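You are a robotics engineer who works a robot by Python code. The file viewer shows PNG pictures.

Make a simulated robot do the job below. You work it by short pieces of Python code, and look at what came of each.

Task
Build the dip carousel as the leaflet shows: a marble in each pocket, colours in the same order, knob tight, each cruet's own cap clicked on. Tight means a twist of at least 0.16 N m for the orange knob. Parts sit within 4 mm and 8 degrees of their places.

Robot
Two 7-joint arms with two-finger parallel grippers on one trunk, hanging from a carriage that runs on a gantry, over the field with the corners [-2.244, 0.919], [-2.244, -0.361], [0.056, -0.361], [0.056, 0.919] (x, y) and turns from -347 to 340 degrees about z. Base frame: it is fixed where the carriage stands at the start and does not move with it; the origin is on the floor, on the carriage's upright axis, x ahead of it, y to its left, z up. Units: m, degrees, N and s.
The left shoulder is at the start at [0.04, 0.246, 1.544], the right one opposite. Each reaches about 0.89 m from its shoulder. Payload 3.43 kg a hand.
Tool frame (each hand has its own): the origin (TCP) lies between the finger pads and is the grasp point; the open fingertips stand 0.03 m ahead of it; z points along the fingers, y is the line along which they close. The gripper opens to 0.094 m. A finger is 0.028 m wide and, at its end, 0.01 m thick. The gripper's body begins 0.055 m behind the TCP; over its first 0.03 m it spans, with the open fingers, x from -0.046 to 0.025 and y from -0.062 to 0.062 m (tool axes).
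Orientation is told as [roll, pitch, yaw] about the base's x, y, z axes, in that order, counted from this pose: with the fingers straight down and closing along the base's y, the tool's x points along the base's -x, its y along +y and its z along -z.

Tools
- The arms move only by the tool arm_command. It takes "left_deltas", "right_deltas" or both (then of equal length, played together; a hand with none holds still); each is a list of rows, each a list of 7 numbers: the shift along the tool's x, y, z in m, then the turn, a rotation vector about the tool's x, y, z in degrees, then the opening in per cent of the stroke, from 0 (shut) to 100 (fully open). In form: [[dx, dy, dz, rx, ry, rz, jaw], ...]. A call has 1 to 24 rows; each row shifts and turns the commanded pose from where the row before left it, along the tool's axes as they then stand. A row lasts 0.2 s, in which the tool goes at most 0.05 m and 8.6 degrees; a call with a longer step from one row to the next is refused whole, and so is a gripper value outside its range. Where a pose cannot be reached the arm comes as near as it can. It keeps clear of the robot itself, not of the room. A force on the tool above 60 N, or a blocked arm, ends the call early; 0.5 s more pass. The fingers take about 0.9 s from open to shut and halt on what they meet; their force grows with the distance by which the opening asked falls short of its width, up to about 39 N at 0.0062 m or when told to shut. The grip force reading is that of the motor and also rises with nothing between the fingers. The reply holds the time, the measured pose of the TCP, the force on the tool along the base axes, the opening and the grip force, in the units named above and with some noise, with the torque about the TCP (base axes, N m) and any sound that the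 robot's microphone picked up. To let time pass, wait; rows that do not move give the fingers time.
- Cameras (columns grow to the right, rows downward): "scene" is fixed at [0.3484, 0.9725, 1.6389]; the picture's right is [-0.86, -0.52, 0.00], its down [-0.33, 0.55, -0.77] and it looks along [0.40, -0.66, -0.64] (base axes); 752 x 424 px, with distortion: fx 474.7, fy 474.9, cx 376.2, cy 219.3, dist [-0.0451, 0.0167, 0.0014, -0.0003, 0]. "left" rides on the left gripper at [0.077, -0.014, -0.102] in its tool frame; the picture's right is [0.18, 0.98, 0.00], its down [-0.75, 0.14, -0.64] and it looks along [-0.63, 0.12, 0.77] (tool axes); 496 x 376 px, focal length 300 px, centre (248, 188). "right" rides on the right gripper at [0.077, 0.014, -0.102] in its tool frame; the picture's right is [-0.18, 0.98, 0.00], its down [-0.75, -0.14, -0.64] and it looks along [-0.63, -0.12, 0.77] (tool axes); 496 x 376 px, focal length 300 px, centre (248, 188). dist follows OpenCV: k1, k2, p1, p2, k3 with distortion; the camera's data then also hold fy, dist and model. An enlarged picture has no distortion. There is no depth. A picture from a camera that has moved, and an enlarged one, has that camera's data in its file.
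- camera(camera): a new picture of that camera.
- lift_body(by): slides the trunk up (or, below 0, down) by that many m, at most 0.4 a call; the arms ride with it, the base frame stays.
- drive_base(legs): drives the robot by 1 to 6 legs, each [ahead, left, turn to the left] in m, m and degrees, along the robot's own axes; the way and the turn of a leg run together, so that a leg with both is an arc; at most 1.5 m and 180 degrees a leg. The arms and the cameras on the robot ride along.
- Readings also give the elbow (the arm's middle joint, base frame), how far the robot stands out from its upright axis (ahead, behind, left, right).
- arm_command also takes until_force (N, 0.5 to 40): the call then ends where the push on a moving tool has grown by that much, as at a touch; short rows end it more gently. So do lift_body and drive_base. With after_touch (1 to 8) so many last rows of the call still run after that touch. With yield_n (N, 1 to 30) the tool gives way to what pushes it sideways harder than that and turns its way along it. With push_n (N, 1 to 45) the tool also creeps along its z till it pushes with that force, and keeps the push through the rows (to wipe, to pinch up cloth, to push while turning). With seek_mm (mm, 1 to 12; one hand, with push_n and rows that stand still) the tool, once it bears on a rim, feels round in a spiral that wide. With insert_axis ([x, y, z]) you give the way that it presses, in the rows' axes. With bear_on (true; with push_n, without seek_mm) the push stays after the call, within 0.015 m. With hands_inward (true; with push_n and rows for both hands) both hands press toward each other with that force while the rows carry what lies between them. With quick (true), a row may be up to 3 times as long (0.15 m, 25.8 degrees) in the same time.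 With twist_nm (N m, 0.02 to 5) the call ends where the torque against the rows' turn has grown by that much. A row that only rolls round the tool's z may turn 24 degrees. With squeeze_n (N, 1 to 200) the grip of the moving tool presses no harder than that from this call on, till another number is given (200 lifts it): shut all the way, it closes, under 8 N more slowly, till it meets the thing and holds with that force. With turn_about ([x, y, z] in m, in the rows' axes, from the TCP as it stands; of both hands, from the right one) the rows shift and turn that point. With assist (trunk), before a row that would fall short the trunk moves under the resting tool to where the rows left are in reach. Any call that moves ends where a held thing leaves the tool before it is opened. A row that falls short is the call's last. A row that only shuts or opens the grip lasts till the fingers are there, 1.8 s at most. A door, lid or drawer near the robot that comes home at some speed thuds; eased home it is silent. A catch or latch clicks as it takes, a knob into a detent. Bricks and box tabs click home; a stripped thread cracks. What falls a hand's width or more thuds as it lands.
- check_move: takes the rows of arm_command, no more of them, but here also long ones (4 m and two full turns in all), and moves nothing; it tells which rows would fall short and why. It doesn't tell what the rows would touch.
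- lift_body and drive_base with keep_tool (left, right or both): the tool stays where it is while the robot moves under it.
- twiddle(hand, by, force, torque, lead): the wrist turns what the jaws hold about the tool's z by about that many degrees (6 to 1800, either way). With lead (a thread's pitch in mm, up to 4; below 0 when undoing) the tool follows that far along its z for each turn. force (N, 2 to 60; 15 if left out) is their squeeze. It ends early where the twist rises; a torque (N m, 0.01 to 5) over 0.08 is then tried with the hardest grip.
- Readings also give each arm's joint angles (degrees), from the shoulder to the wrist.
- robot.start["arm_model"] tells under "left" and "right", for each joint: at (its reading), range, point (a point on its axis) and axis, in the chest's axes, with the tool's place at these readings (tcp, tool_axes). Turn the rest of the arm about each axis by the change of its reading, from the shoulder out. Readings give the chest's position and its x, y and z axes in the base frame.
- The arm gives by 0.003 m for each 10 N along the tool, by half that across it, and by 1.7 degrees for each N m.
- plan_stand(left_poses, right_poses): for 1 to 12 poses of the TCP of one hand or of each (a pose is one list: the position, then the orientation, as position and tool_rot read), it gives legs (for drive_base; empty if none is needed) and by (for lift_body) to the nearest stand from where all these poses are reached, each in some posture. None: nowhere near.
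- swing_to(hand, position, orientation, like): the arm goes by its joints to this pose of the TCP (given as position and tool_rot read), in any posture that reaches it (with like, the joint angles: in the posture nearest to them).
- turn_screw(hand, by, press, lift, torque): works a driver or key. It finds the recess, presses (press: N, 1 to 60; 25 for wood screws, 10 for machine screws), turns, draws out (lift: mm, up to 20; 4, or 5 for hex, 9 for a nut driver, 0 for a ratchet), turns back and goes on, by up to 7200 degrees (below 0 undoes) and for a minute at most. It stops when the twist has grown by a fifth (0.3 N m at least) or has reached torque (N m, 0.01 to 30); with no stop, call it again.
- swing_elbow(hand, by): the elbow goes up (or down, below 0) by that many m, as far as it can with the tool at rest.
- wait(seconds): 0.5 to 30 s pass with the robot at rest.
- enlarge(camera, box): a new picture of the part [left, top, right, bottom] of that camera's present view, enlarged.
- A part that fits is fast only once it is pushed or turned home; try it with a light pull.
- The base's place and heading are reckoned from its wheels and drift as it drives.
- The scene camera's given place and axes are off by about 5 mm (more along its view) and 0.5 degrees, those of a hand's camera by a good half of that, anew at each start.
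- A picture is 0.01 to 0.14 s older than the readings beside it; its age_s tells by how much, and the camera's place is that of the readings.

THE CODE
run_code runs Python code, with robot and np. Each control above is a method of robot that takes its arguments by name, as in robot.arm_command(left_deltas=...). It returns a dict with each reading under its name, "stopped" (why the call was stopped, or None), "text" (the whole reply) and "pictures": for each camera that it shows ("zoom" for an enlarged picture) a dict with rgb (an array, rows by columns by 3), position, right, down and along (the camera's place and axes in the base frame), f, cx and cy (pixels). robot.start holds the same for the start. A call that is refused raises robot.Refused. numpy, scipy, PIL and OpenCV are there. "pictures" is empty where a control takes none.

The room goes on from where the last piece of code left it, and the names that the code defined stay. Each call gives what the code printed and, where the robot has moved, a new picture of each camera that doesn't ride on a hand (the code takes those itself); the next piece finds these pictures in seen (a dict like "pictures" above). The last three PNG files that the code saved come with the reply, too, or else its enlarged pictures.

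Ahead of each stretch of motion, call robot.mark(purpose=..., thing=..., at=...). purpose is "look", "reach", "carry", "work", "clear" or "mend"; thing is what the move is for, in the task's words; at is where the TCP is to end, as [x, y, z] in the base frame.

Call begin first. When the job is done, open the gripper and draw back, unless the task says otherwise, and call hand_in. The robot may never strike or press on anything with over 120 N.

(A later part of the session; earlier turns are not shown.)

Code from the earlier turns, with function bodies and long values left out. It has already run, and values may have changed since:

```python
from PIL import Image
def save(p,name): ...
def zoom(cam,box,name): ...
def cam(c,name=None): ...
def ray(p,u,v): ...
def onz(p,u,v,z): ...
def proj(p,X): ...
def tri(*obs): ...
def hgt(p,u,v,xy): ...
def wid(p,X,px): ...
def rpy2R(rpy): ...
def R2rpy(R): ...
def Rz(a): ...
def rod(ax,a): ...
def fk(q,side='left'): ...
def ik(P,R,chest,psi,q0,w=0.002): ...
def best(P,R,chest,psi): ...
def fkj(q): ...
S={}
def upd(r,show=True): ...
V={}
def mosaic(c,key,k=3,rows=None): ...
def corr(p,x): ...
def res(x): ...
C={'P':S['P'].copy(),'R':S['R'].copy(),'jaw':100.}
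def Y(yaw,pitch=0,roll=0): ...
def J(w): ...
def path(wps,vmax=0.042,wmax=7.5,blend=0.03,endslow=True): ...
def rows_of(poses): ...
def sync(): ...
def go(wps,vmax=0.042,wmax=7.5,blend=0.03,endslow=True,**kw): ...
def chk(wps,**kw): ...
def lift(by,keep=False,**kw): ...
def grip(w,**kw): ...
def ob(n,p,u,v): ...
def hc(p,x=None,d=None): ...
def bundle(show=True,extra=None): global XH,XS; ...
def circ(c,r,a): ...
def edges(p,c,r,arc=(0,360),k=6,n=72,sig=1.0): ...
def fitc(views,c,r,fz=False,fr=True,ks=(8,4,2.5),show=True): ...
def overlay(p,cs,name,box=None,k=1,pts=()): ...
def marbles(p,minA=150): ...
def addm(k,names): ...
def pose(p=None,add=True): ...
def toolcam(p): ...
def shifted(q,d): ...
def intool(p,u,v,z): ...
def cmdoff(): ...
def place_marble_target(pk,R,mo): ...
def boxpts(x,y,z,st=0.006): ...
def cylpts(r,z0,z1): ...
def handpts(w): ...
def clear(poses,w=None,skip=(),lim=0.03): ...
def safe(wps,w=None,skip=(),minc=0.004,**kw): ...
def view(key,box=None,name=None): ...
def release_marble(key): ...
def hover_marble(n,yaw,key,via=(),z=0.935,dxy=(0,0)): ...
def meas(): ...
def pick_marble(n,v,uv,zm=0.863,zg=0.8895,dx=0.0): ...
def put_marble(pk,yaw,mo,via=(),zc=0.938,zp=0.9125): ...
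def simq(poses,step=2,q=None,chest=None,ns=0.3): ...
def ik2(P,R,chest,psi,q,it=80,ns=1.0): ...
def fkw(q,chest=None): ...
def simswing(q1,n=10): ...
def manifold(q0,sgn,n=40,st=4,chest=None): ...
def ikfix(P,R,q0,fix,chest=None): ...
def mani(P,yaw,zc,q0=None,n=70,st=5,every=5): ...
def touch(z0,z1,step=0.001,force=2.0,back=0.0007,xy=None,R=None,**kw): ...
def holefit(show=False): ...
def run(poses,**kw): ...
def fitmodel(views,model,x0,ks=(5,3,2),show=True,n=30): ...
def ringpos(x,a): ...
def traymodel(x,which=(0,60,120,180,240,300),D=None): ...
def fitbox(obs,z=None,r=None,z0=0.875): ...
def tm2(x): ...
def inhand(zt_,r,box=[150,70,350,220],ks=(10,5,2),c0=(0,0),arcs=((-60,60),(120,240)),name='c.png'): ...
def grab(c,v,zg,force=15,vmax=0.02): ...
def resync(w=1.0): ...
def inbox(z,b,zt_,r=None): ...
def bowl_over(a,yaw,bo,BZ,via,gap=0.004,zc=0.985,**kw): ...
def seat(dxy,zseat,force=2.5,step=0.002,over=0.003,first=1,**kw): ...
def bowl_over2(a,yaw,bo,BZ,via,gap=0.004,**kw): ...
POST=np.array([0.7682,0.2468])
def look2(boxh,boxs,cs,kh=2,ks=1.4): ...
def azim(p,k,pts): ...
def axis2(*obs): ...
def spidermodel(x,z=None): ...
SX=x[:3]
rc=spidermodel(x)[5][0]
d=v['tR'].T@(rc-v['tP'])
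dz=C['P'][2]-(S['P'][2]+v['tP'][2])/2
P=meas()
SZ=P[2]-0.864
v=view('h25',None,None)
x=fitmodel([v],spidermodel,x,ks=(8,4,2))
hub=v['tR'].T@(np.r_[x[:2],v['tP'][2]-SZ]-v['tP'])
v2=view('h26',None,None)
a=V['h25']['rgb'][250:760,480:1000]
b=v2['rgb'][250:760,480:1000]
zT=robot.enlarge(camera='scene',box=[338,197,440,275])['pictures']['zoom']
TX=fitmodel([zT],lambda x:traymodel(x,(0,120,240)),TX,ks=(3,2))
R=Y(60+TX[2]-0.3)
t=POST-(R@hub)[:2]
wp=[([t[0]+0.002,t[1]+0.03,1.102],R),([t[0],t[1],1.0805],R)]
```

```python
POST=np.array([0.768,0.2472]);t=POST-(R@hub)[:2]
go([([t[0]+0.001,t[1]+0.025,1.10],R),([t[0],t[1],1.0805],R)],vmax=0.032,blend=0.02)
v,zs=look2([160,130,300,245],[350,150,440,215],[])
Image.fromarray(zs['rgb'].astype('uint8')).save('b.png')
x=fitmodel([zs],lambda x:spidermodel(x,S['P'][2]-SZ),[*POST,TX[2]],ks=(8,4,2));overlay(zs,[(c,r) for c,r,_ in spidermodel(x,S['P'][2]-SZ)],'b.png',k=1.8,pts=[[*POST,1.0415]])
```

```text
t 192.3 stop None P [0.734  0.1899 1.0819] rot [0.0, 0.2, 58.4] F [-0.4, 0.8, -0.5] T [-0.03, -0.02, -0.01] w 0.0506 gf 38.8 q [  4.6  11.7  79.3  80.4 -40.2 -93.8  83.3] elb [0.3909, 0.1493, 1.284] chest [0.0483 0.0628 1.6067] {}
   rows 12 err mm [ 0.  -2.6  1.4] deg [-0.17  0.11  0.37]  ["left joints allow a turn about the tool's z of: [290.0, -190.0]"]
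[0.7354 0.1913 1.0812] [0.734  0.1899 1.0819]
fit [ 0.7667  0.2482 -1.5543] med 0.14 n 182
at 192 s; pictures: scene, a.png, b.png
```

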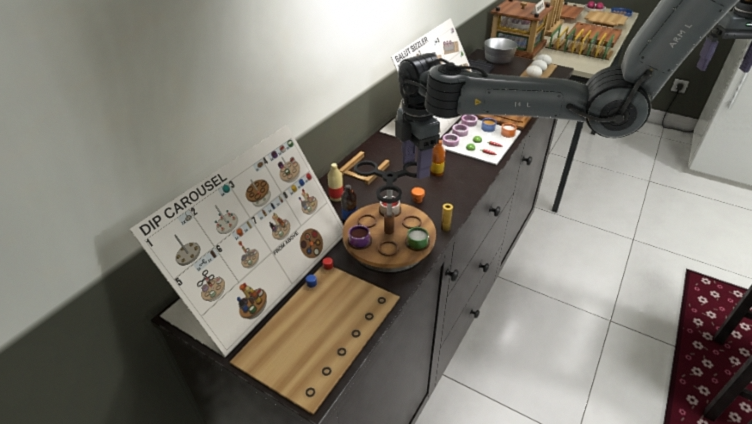

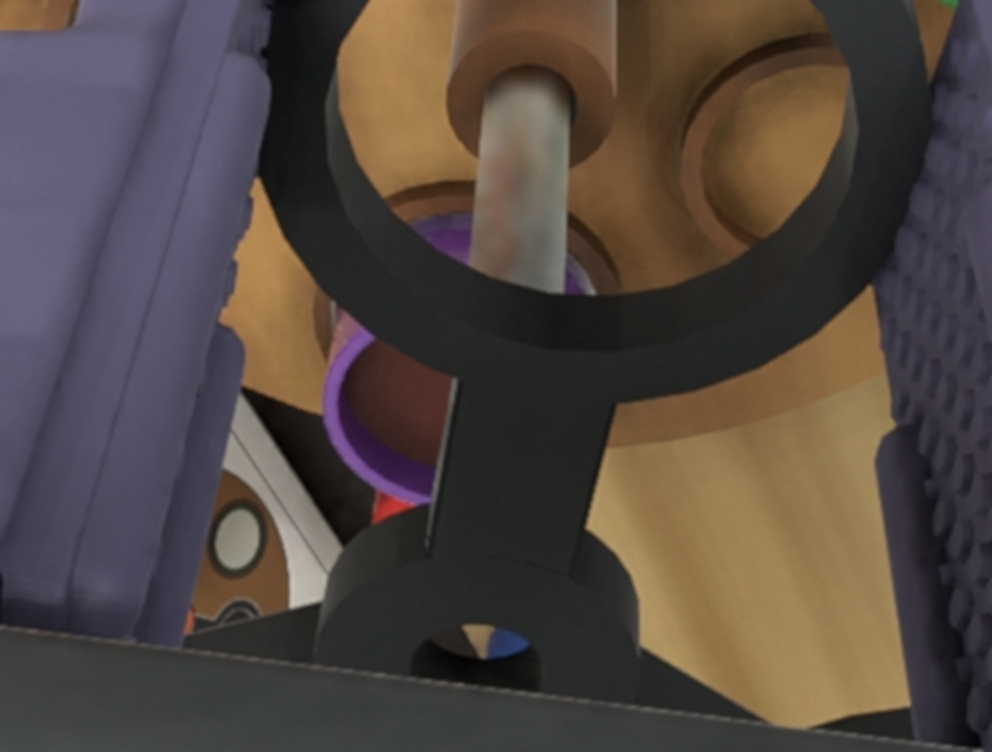

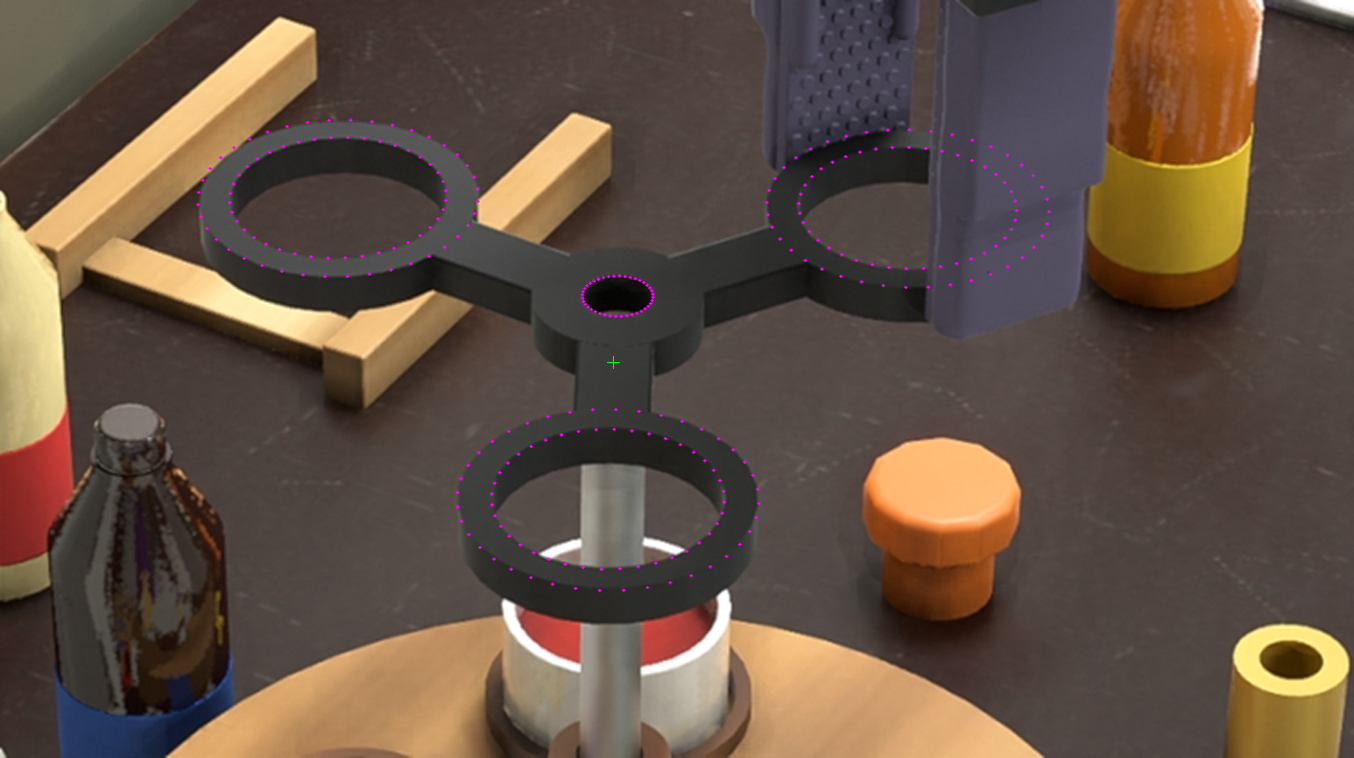

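```python
Xp=axis2(azim(v,2,[(476,200),(568,200)]),azim(zs,1.8,[(581,500),(645,500)]))
Xs=axis2(azim(v,2,[(317,640),(639,640)]),azim(zs,1.8,[(532,315),(703,315)]))
print((Xp-Xs)*1000)
```

```text
axis [0.7676 0.2476] r [np.float64(0.006), np.float64(0.0061)]
  axis [0.7683 0.2451] r [np.float64(0.0157), np.float64(0.0158)]
[-0.7772  2.4755]
at 192 s; pictures: none, as the robot has not moved
```

```python
xy=C['P'][:2]+[-0.0007,0.0024];z0=C['P'][2]
ps=[(np.r_[xy,z0-d],C['R'],0) for d in (0.0005,0.003,0.007,0.011,0.015,0.018,0.020,0.022,0.025,0.029,0.034)]
r=run(ps,until_force=2)
v,zs=look2([160,130,300,245],[368,163,412,197],[])
```

```text
t 195.3 stop stopped in row 11 (left hand): the force on the tool changed by as much as was asked; the commanded pose now lies on the row's line, as far along as the tool got P [0.7343 0.1944 1.0496] rot [0.0, 0.2, 58.1] F [-0.1, -0.6, -0.9] T [-0.06, 0.02, 0.0] w 0.0502 gf 37.8 q [  1.3  13.6  76.6  74.2 -42.  -87.1  87.4] elb [0.3931, 0.1671, 1.288] chest [0.0482 0.0627 1.6066] {}
    ["left joints allow a turn about the tool's z of: [360.0, -260.0]"]
[0.7351 0.1952 1.0494] [0.7343 0.1944 1.0496]
at 195 s; pictures: scene, a.png, b.png
```

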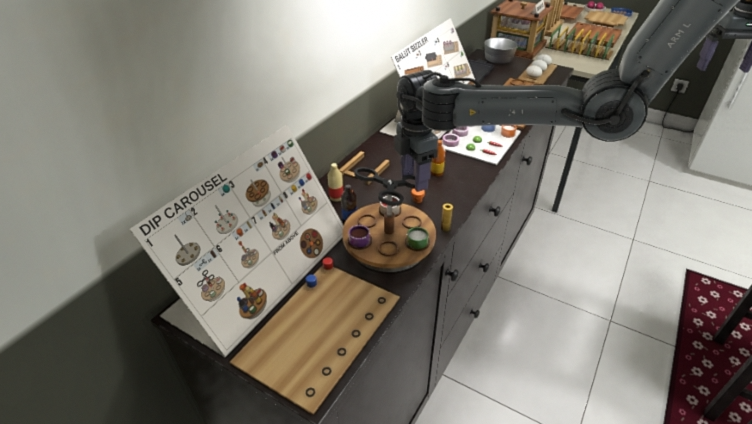

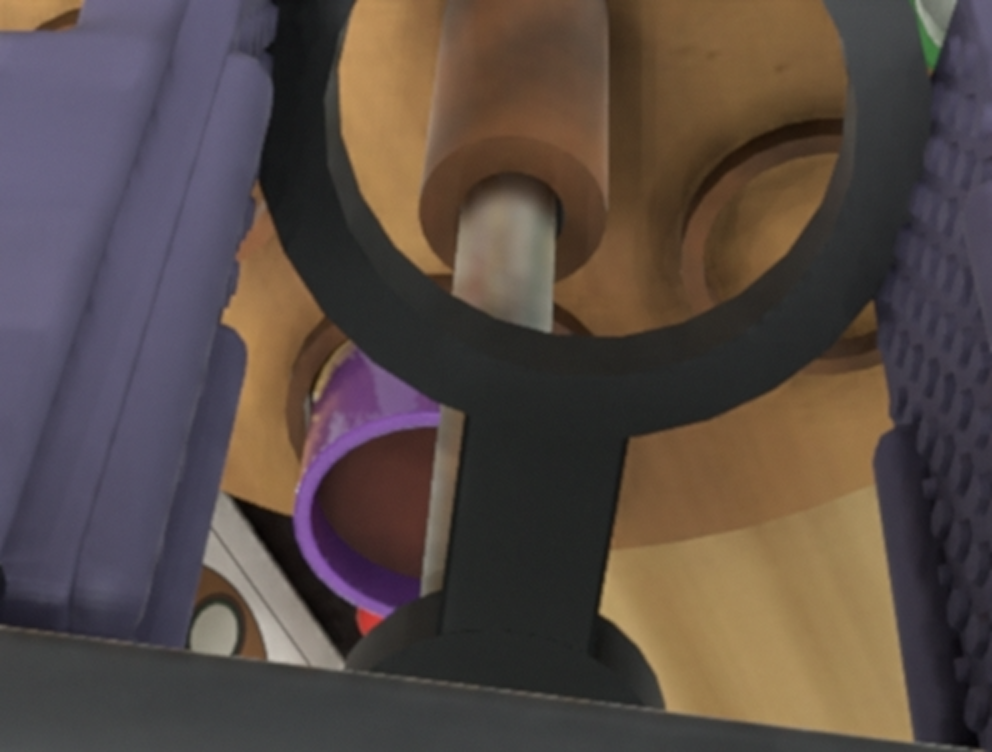

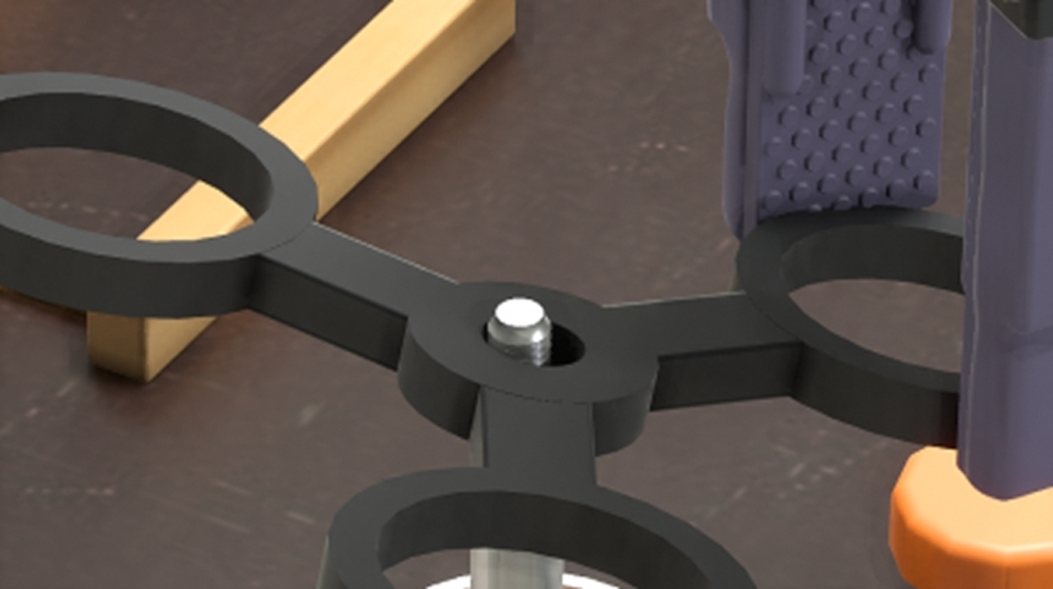

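```python
robot.mark(purpose='mend',thing='three-ring holder',at=[0.735,0.194,1.0607])
ps=[(C['P'].copy(),C['R'],0)]*2+[(C['P']+[0,0,d],C['R'],0) for d in (0.002,0.0045,0.007,0.009,0.0107)]
r=run(ps,squeeze_n=3)
v,zs=look2([160,130,300,245],[368,163,412,197],[])
```

```text
t 196.9 stop None P [0.7351 0.1936 1.0604] rot [-0.3, 0.2, 58.3] F [0.6, -1.3, 0.1] T [-0.07, -0.05, -0.09] w 0.0511 gf 4.7 q [  2.5  13.1  78.3  76.2 -42.8 -89.3  86.7] elb [0.3947, 0.1622, 1.283] chest [0.0483 0.0626 1.6066] {}
   rows 7 err mm [ 1.8 -1.3  0.1] deg [-0.33 -0.15  0.28]  ["left joints allow a turn about the tool's z of: [360.0, -260.0]"]
[0.7348 0.1956 1.0612] [0.7351 0.1936 1.0604]
at 197 s; pictures: scene, a.png, b.png
```

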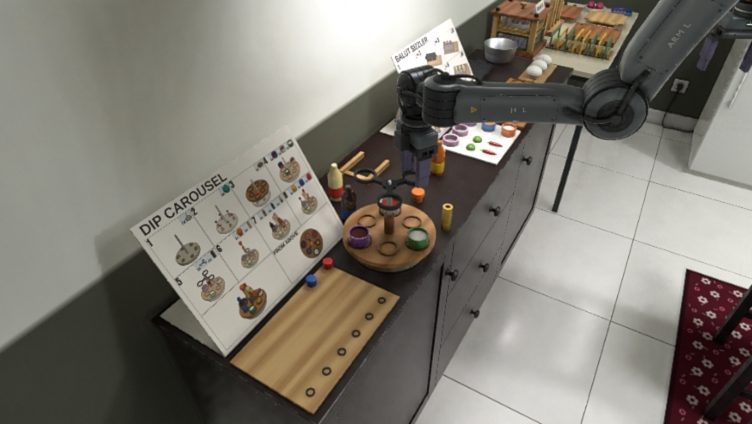

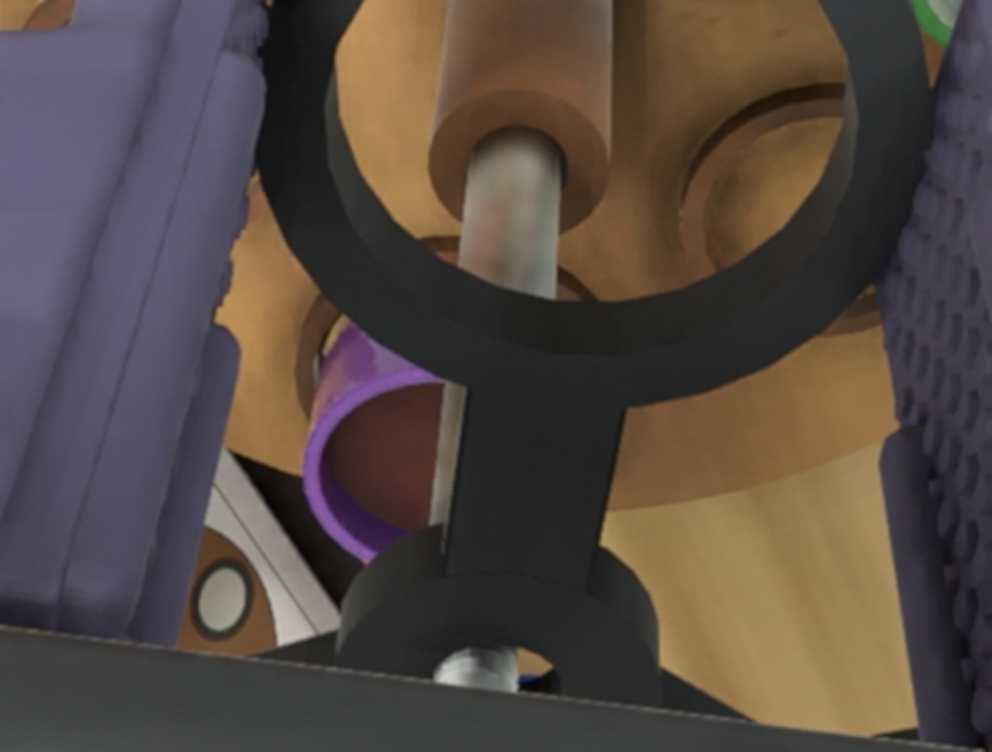

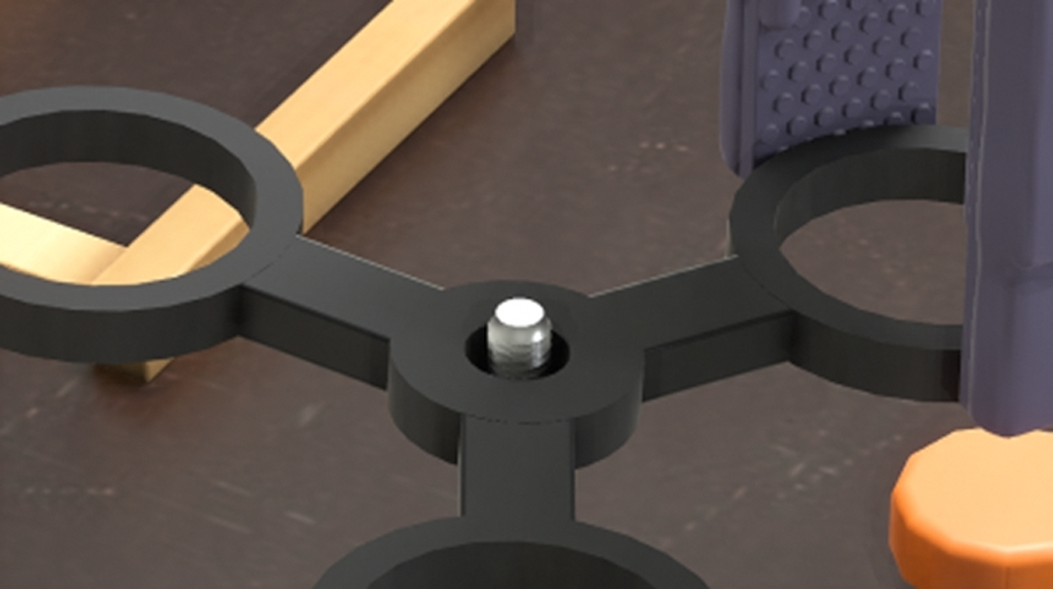

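```python
Xp=axis2(azim(v,2,[(464,200),(559,200)]),azim(zs,1.4,[(487,340),(551,340)]))
Xs=axis2(azim(v,2,[(337,650),(659,660)]),azim(zs,1.4,[(389,355),(644,355)]))
print((Xp-Xs)*1000, C['R'].T@np.r_[(Xp-Xs)*1000,0])
zs=robot.enlarge(camera='scene',box=[345,155,445,230])['pictures']['zoom']
zz0=S['P'][2]-SZ;x=fitmodel([zs],lambda x:spidermodel(x,zz0),[*Xs,0],ks=(8,4,2));overlay(zs,[(c,r) for c,r,_ in spidermodel(x,zz0)],'b.png',k=1.8)
```

```text
axis [0.7673 0.2481] r [np.float64(0.006), np.float64(0.004)]
  axis [0.7664 0.2504] r [np.float64(0.0157), np.float64(0.0159)]
[ 0.9642 -2.2985] [ 1.4392 -2.035   0.    ]
fit [ 0.7663  0.2508 -0.7766] med 0.73 n 151
at 197 s; pictures: b.png
```

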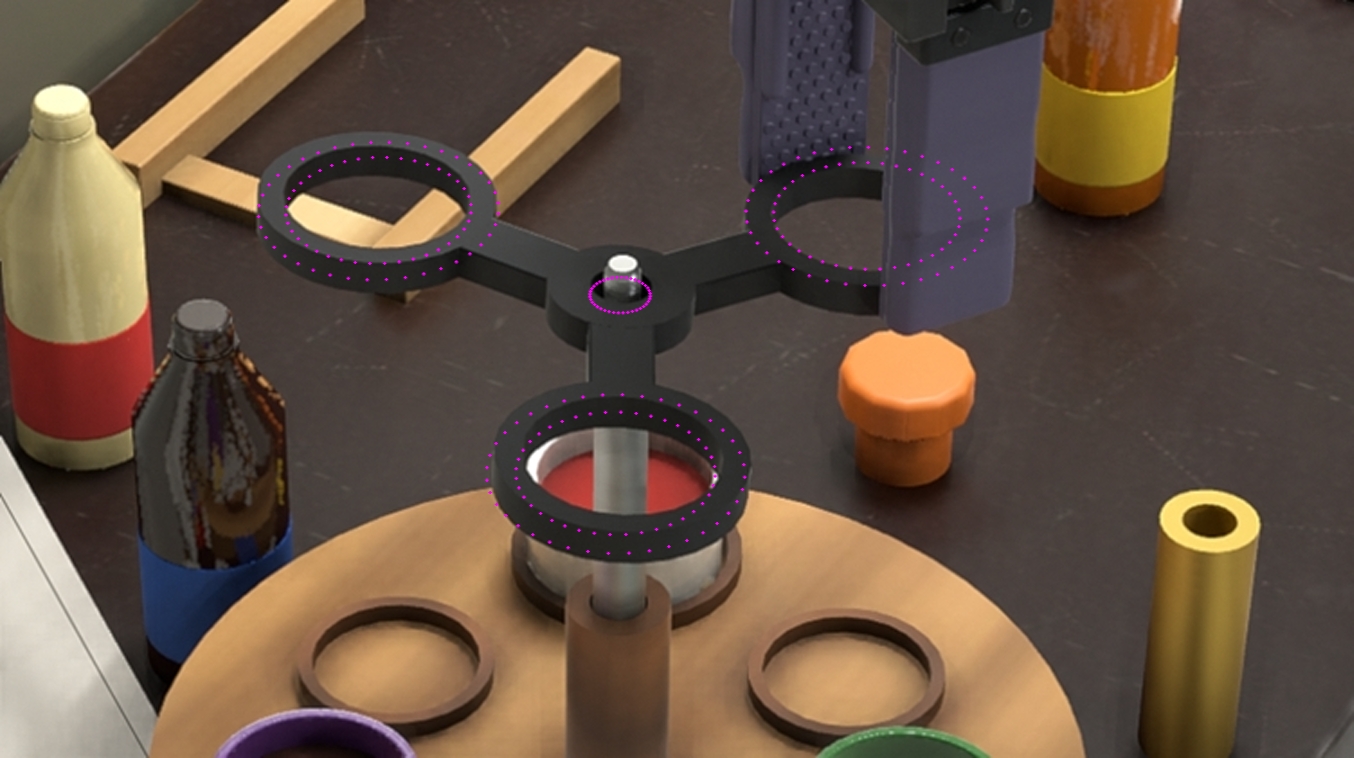

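```python
run([(C['P']+[0,0,0.002],C['R'],0)])
R2=Rz(-1.8)@C['R'];P2=C['P']+C['R']@np.array([0.0013,0,0])
r=run([(C['P'].copy(),C['R'],0)]*2+[((C['P']+P2)/2,Rz(-0.9)@C['R'],0),(P2,R2,0)],squeeze_n=200)
v,zs=look2([160,130,300,245],[368,163,412,197],[])
```

```text
t 197.4 stop None P [0.735  0.1941 1.0624] rot [-0.1, 0.2, 58.4] F [0.4, -0.7, -0.4] T [-0.05, -0.04, -0.06] w 0.0511 gf 4.7 q [  2.7  13.   78.4  76.5 -42.8 -89.8  86.7] elb [0.3922, 0.1622, 1.2844] chest [0.0483 0.0627 1.6066] {}
   rows 1 err mm [ 1.7 -0.8  0.1] deg [-0.22  0.02  0.37]  ["left joints allow a turn about the tool's z of: [360.0, -260.0]"]
t 198.5 stop None P [0.7338 0.1948 1.0624] rot [-0.1, 0.3, 56.5] F [0.2, 0.0, -0.3] T [-0.02, -0.01, -0.01] w 0.05 gf 35.3 q [  2.7  13.   78.6  76.5 -43.7 -89.8  85.5] elb [0.3922, 0.1622, 1.2844] chest [0.0482 0.0628 1.6066] {}
   rows 4 err mm [1.2 1.  0.1] deg [-0.31  0.08  0.28]  ["left joints allow a turn about the tool's z of: [360.0, -270.0]"]
[0.7344 0.1951 1.0617] [0.7338 0.1948 1.0624]
at 198 s; pictures: scene, a.png, b.png
```

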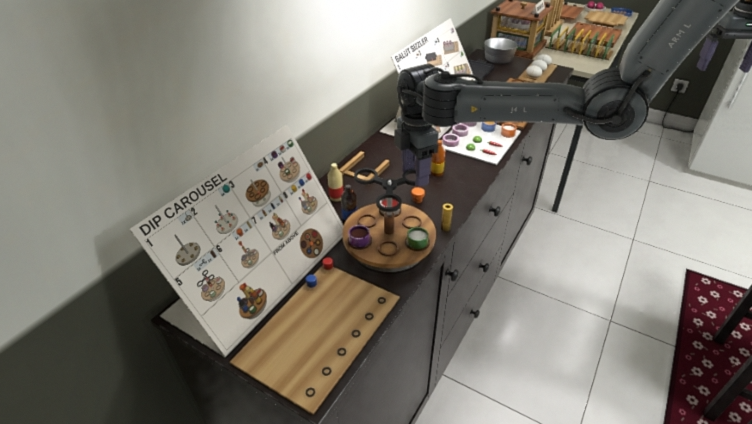

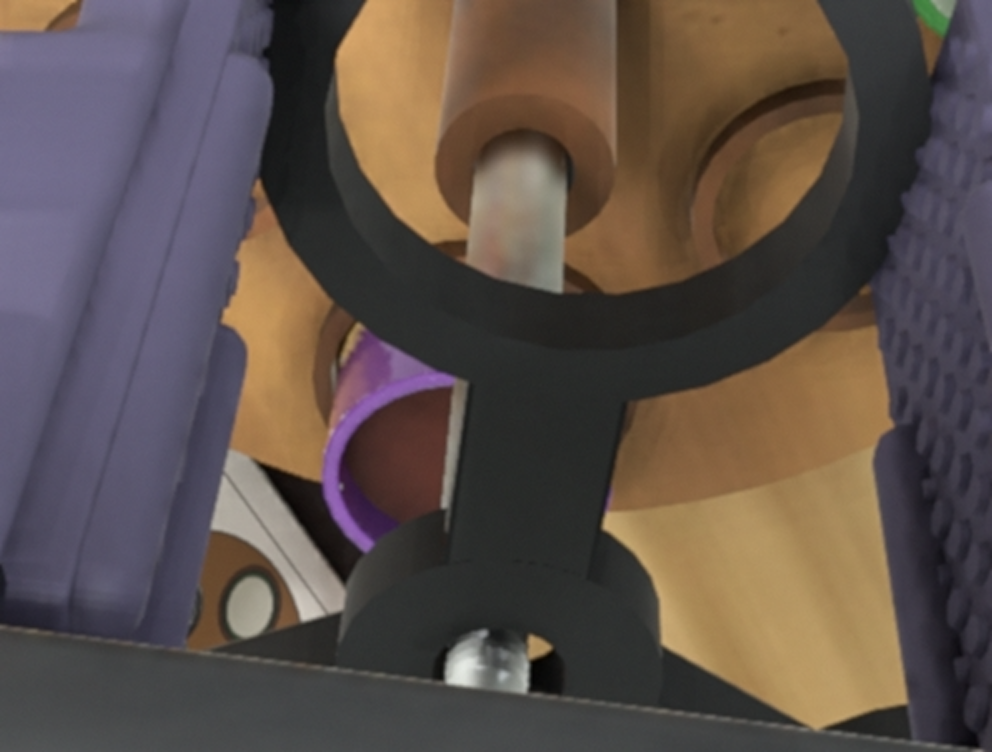

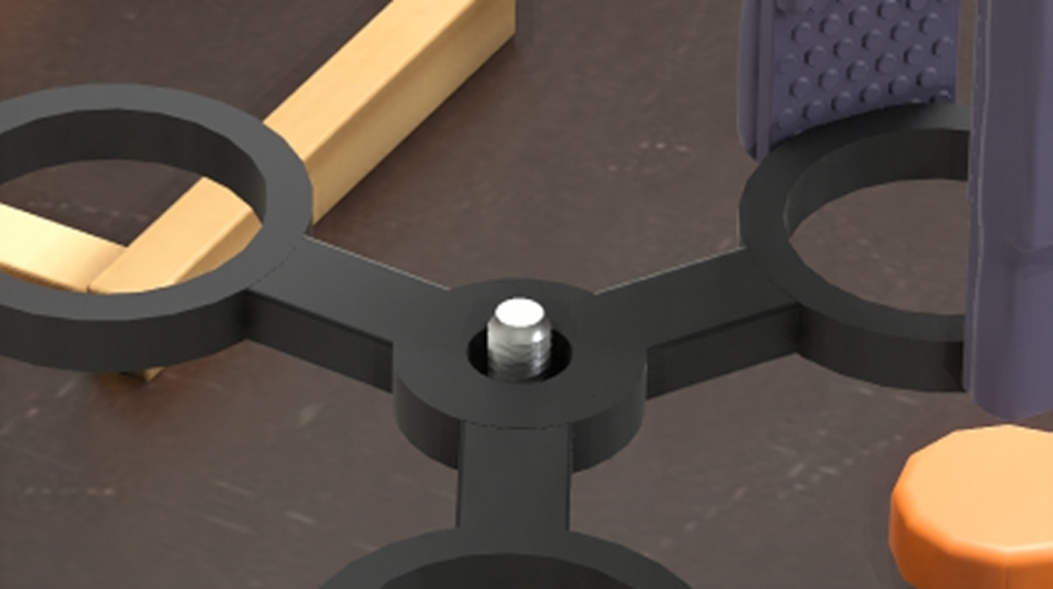

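```python
Xp=axis2(azim(v,2,[(445,672),(529,672)]),azim(zs,1.4,[(487,340),(551,340)]))
Xs=axis2(azim(v,2,[(338,650),(662,665)]),azim(zs,1.4,[(392,355),(647,355)]))
d=Xp-Xs;print(d*1000, C['R'].T@np.r_[d*1000,0])
dt=C['R'].T@np.r_[d,0];yaw=np.degrees(dt[1]/0.063)
r=run([(C['P']+C['R']@np.array([dt[0],0,0]),Rz(yaw)@C['R'],0)]*2)
v,zs=look2([160,130,300,245],[368,163,412,197],[])
```

```text
axis [0.7679 0.247 ] r [np.float64(0.004), np.float64(0.004)]
  axis [0.7671 0.2482] r [np.float64(0.0157), np.float64(0.016)]
[ 0.7686 -1.2017] [ 0.5716 -1.307   0.    ]
t 199.0 stop None P [0.7343 0.1945 1.0626] rot [-0.3, 0.0, 55.0] F [-0.2, 0.1, 0.0] T [-0.04, -0.01, 0.0] w 0.05 gf 35.9 q [  2.5  13.   78.4  76.6 -44.2 -89.5  84.9] elb [0.3903, 0.16, 1.2844] chest [0.0483 0.0628 1.6066] {}
   rows 2 err mm [2.1 1.1 0.3] deg [-0.17 -0.25 -0.04]  ["left joints allow a turn about the tool's z of: [360.0, -270.0]"]
[0.7344 0.1939 1.0632] [0.7343 0.1945 1.0626]
at 199 s; pictures: scene, a.png, b.png
```

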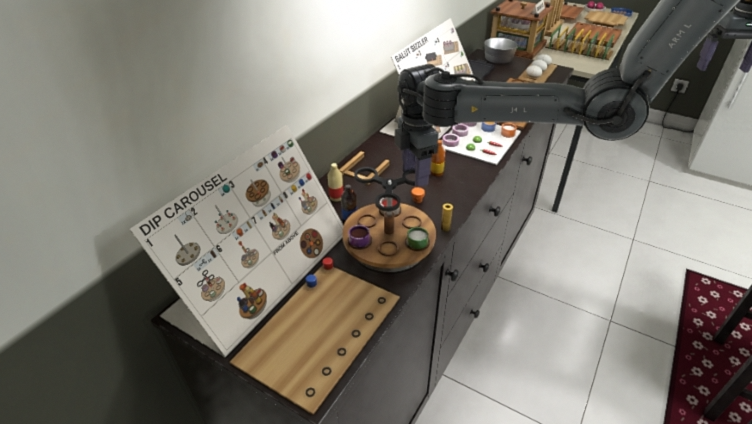

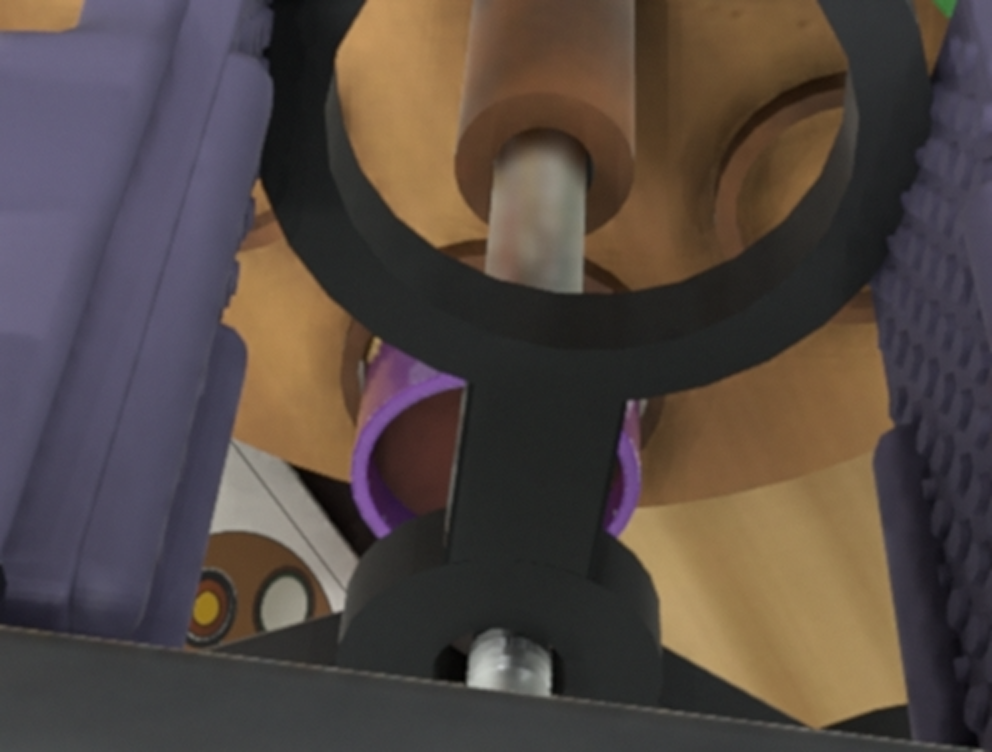

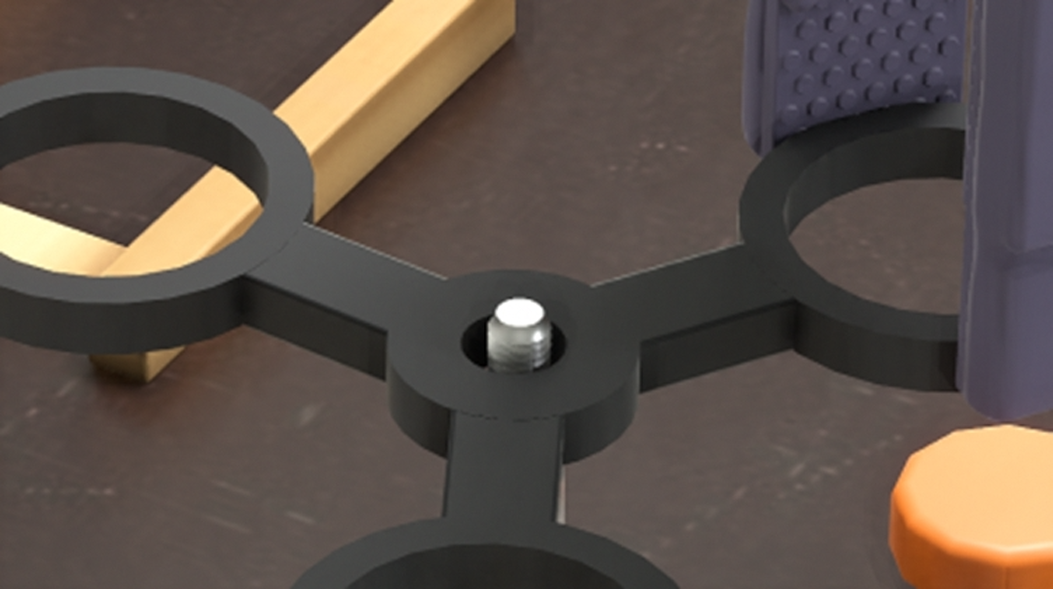

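```python
Xp=axis2(azim(v,2,[(468,675),(552,675)]),azim(zs,1.4,[(487,340),(551,340)]))
Xs=axis2(azim(v,2,[(338,650),(662,665)]),azim(zs,1.4,[(386,347),(641,347)]))
d=Xp-Xs;dt=C['R'].T@np.r_[d,0];print(d*1000,dt*1000)
yaw=np.degrees(dt[1]/0.063)*0.75;P1=C['P']+C['R']@np.array([dt[0]*1.0,0,0])
ps=[(P1-[0,0,dz],Rz(yaw*f)@C['R'],0) for dz,f in ((0.0005,0.5),(0.0015,1),(0.0025,1),(0.0035,1),(0.0045,1))]
robot.mark(purpose='carry',thing='three-ring holder',at=[0.734,0.194,0.982])
r=run(ps,until_force=1.5)
v,zs=look2([160,130,300,245],[368,163,412,197],[])
```

```text
axis [0.7678 0.2472] r [np.float64(0.0041), np.float64(0.004)]
  axis [0.7688 0.2469] r [np.float64(0.0158), np.float64(0.016)]
[-0.9758  0.3137] [0.3021 0.9794 0.    ]
t 200.2 stop None P [0.7325 0.1927 1.0575] rot [-0.4, 0.1, 55.6] F [1.4, -0.5, -0.5] T [-0.02, -0.01, 0.0] w 0.05 gf 36.1 q [  2.1  12.9  78.   76.2 -43.6 -88.8  85.2] elb [0.3937, 0.1646, 1.2826] chest [0.0483 0.0628 1.6066] {}
   rows 5 err mm [ 0.4 -0.4 -0.3] deg [-0.31 -0.27 -0.1 ]  ["left joints allow a turn about the tool's z of: [360.0, -270.0]"]
[0.7328 0.1947 1.0571] [0.7325 0.1927 1.0575]
at 200 s; pictures: scene, a.png, b.png
```

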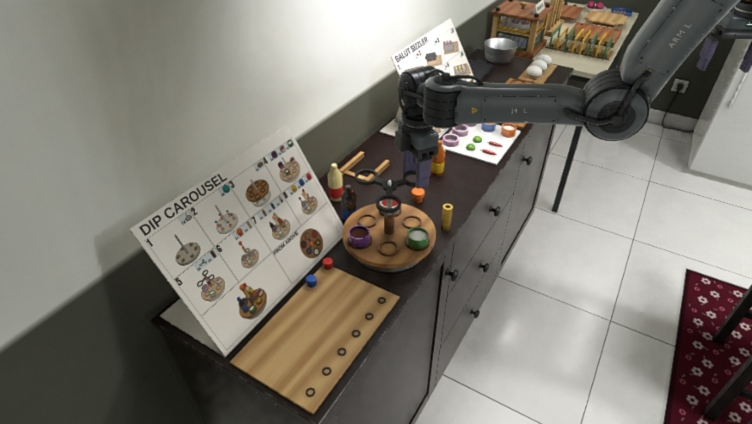

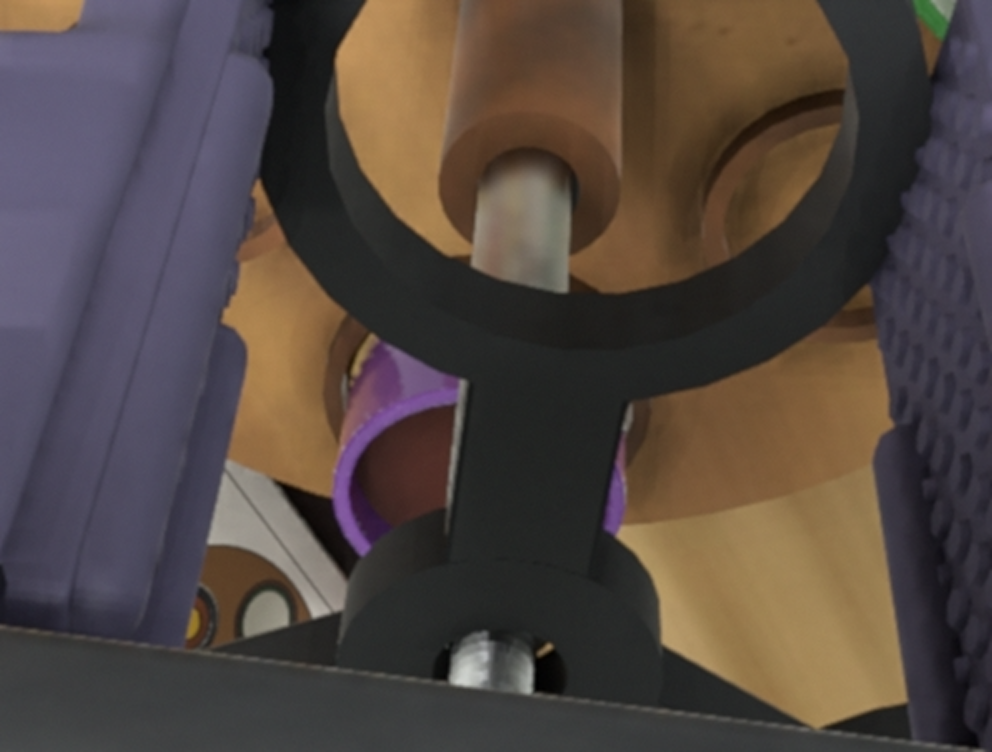

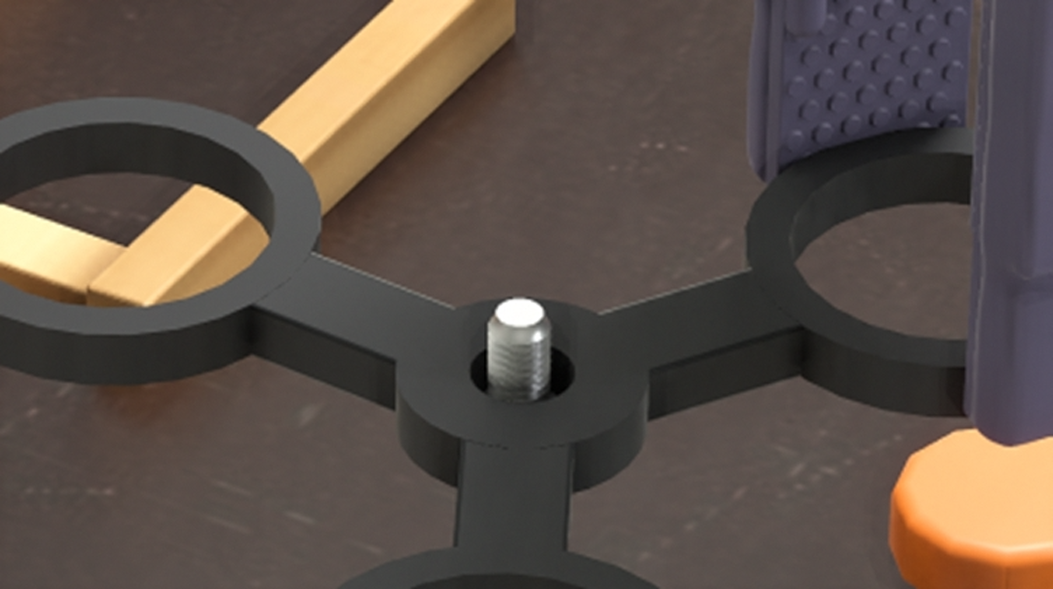

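```python
r=lift(-0.068,until_force=2.5)
v,zs=look2([160,130,300,245],[345,175,445,250],[])
print(r['text'][-300:])
```

```text
t 205.1 stop None P [0.733  0.1927 0.9897] rot [-0.4, 0.1, 55.6] F [-0.2, -0.1, 0.3] T [-0.03, 0.0, 0.02] w 0.05 gf 35.7 q [  2.1  13.1  77.9  75.9 -44.5 -88.6  86.1] elb [0.3904, 0.1649, 1.218] chest [0.0481 0.0635 1.5402] {}
   err mm [ 0.9 -0.4 -0.1]
[0.7317 0.1926 0.9901] [0.733  0.1927 0.9897]
.1, 145.8]
right_elbow: [-0.0731, -0.4006, 1.4613]
trunk travel left (down, up): [-0.692, 0.089]
robot x, y, heading: [0.0487, 0.0615, -64.2]
stands out: [0.599, 0.094, 0.726, 0.381]
chest position: [0.0481, 0.0635, 1.5402]
chest axes: [[0.4348, -0.9005, 0.0], [0.9005, 0.4348, 0.0], [0.0, 0.0, 1.0]]
at 205 s; pictures: scene, a.png, b.png
```

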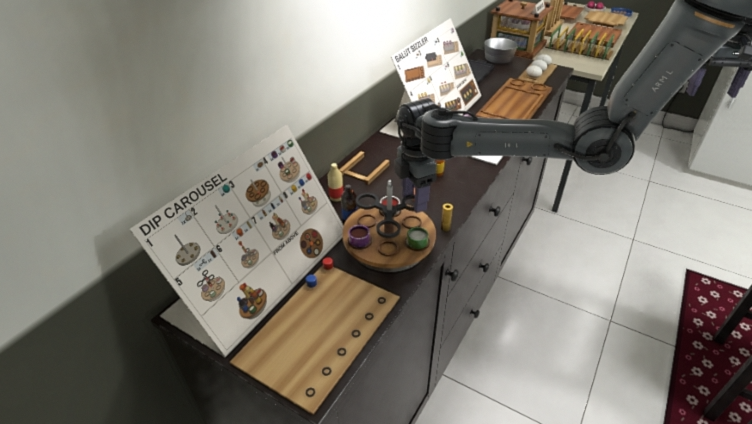

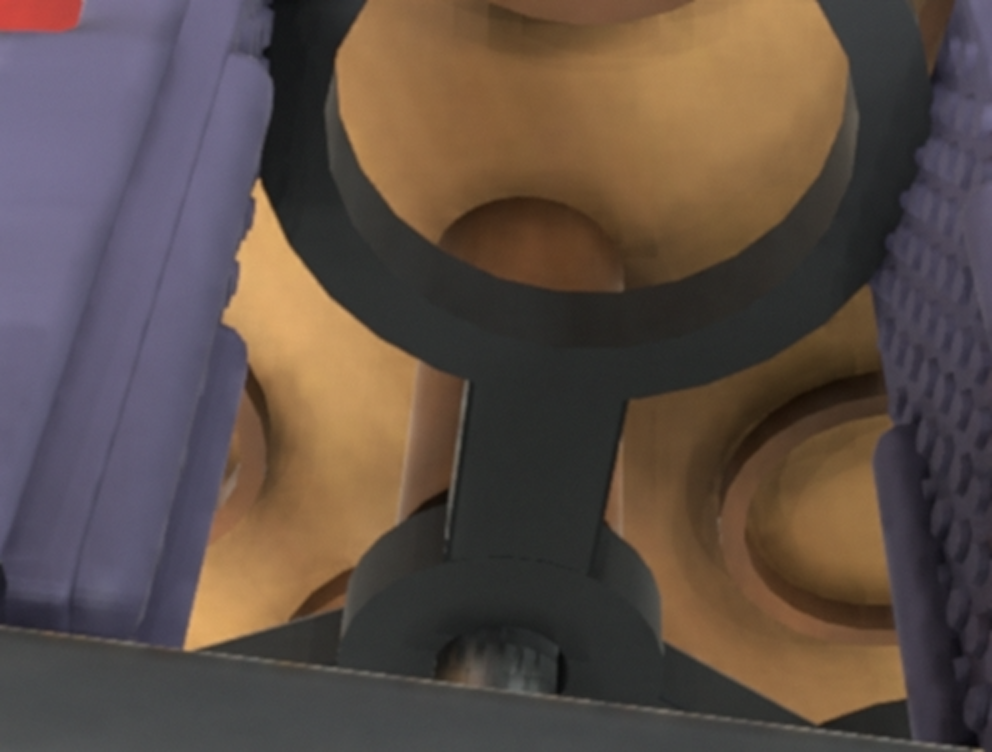

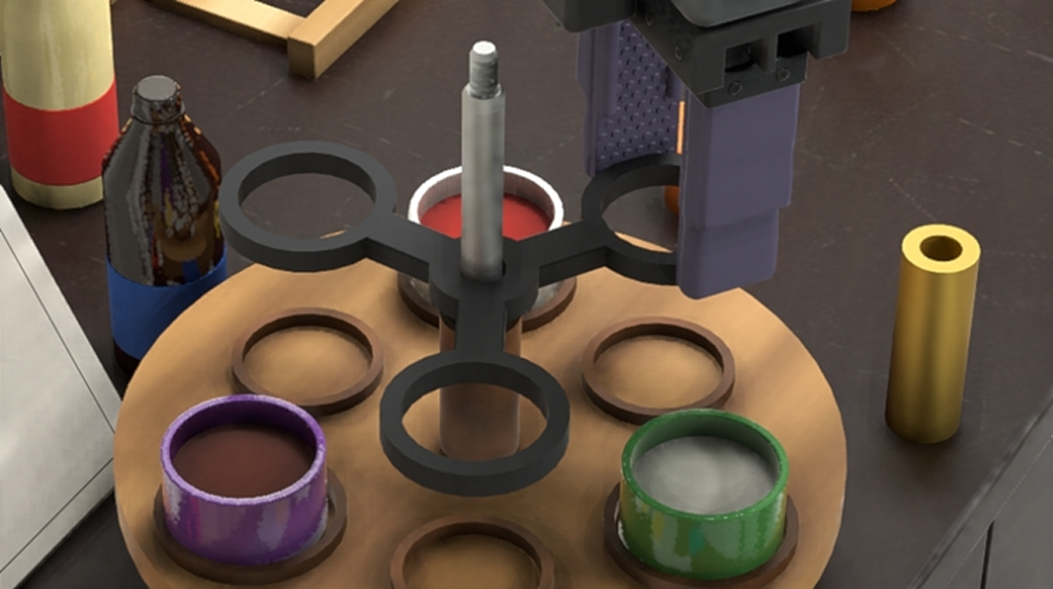

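```python
def both(zsp_=None,zh=0.9577,show='b.png',xs=None):
    global TX,SX
    zs=zsp_ if zsp_ is not None else robot.enlarge(camera='scene',box=[338,190,440,272])['pictures']['zoom']
    TX=fitmodel([zs],lambda x:traymodel(x,(0,120,240)),TX,ks=(4,3,2))
    SX=fitmodel([zs],lambda x:spidermodel(x,zh)[1:],xs if xs is not None else [*POST,TX[2]],ks=(7,4,2))
    if show: overlay(zs,[(c,r) for c,r,_ in spidermodel(SX,zh)+traymodel(TX,(0,120,240))],show,k=1.9)
    print('holder - tray yaw',(SX[2]-TX[2]).round(2));return zs
zs=both(zh=0.9899-SZ)
```

```text
fit [ 0.768   0.2483 -1.8364] med 0.15 n 196
fit [ 0.7668  0.2488 -2.9459] med 0.26 n 152
holder - tray yaw -1.11
at 205 s; pictures: b.png
```

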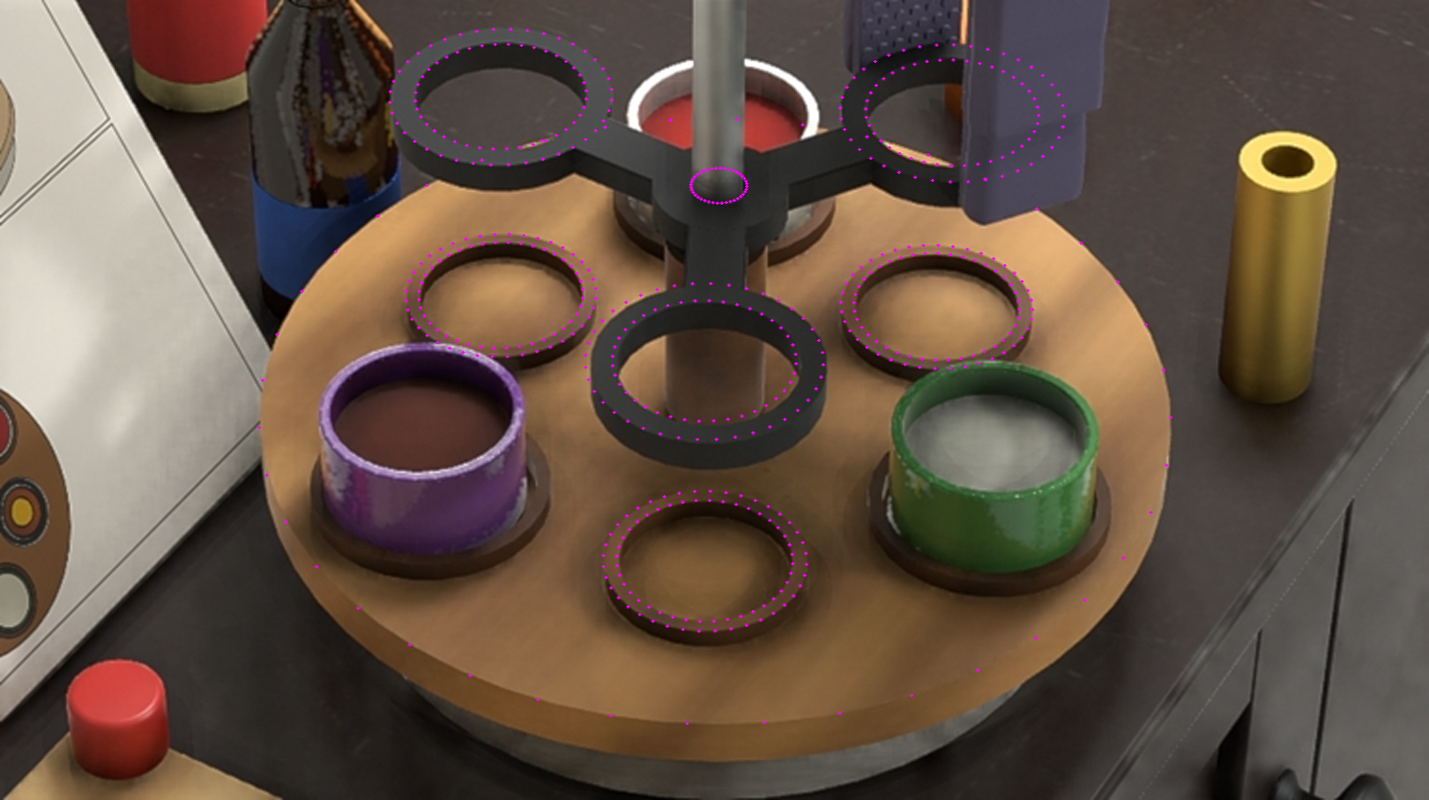

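```python
def about(P,R,c,a): c=np.r_[c[:2],0];return Rz(a)@(P-c)+c,Rz(a)@R
hubc=C['P']+C['R']@np.array([-0.0644,0.002,0])
ps=[]
for dz,a in ((0.002,0.4),(0.004,0.8),(0.0055,0.8),(0.007,0.8),(0.008,0.8),(0.009,0.8),(0.010,0.8)):
    p_,r_=about(C['P']-[0,0,dz],C['R'],hubc,a);ps.append((p_,r_,0))
r=run(ps,until_force=1.5);print(meas())
robot.mark(purpose='clear',thing='three-ring holder',at=[0.72,0.17,1.01])
grip(0.066)
zs=both()
```

```text
t 206.2 stop stopped in row 3 (left hand): the force on the tool changed by as much as was asked; the commanded pose now lies on the row's line, as far along as the tool got P [0.7351 0.1922 0.9888] rot [0.0, 0.0, 56.4] F [0.8, -0.5, -0.1] T [-0.04, -0.01, -0.09] w 0.0503 gf 34.7 q [  1.8  13.3  77.2  75.4 -43.6 -88.2  86.6] elb [0.3937, 0.166, 1.2184] chest [0.0481 0.0634 1.5403] {}
    ["left joints allow a turn about the tool's z of: [360.0, -260.0]"]
[0.7347 0.1929 0.9884]
t 206.9 stop None P [0.7331 0.1915 0.9863] rot [-0.2, 0.1, 56.9] F [-0.6, -0.8, -0.9] T [-0.02, 0.03, -0.02] w 0.066 gf 0.2 q [  1.7  13.3  77.1  75.3 -43.3 -88.1  86.8] elb [0.388, 0.1663, 1.2187] chest [0.048  0.0635 1.5403] {}
   rows 1 err mm [ 0.7 -1.4 -1.9] deg [-0.19 -0.11  0.8 ] [0.78, -0.11, -0.18] ["left joints allow a turn about the tool's z of: [360.0, -260.0]"]
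fit [ 0.7681  0.2482 -1.865 ] med 0.14 n 201
fit [ 0.7664  0.2492 -0.9798] med 0.13 n 159
holder - tray yaw 0.89
at 207 s; pictures: scene, b.png
```

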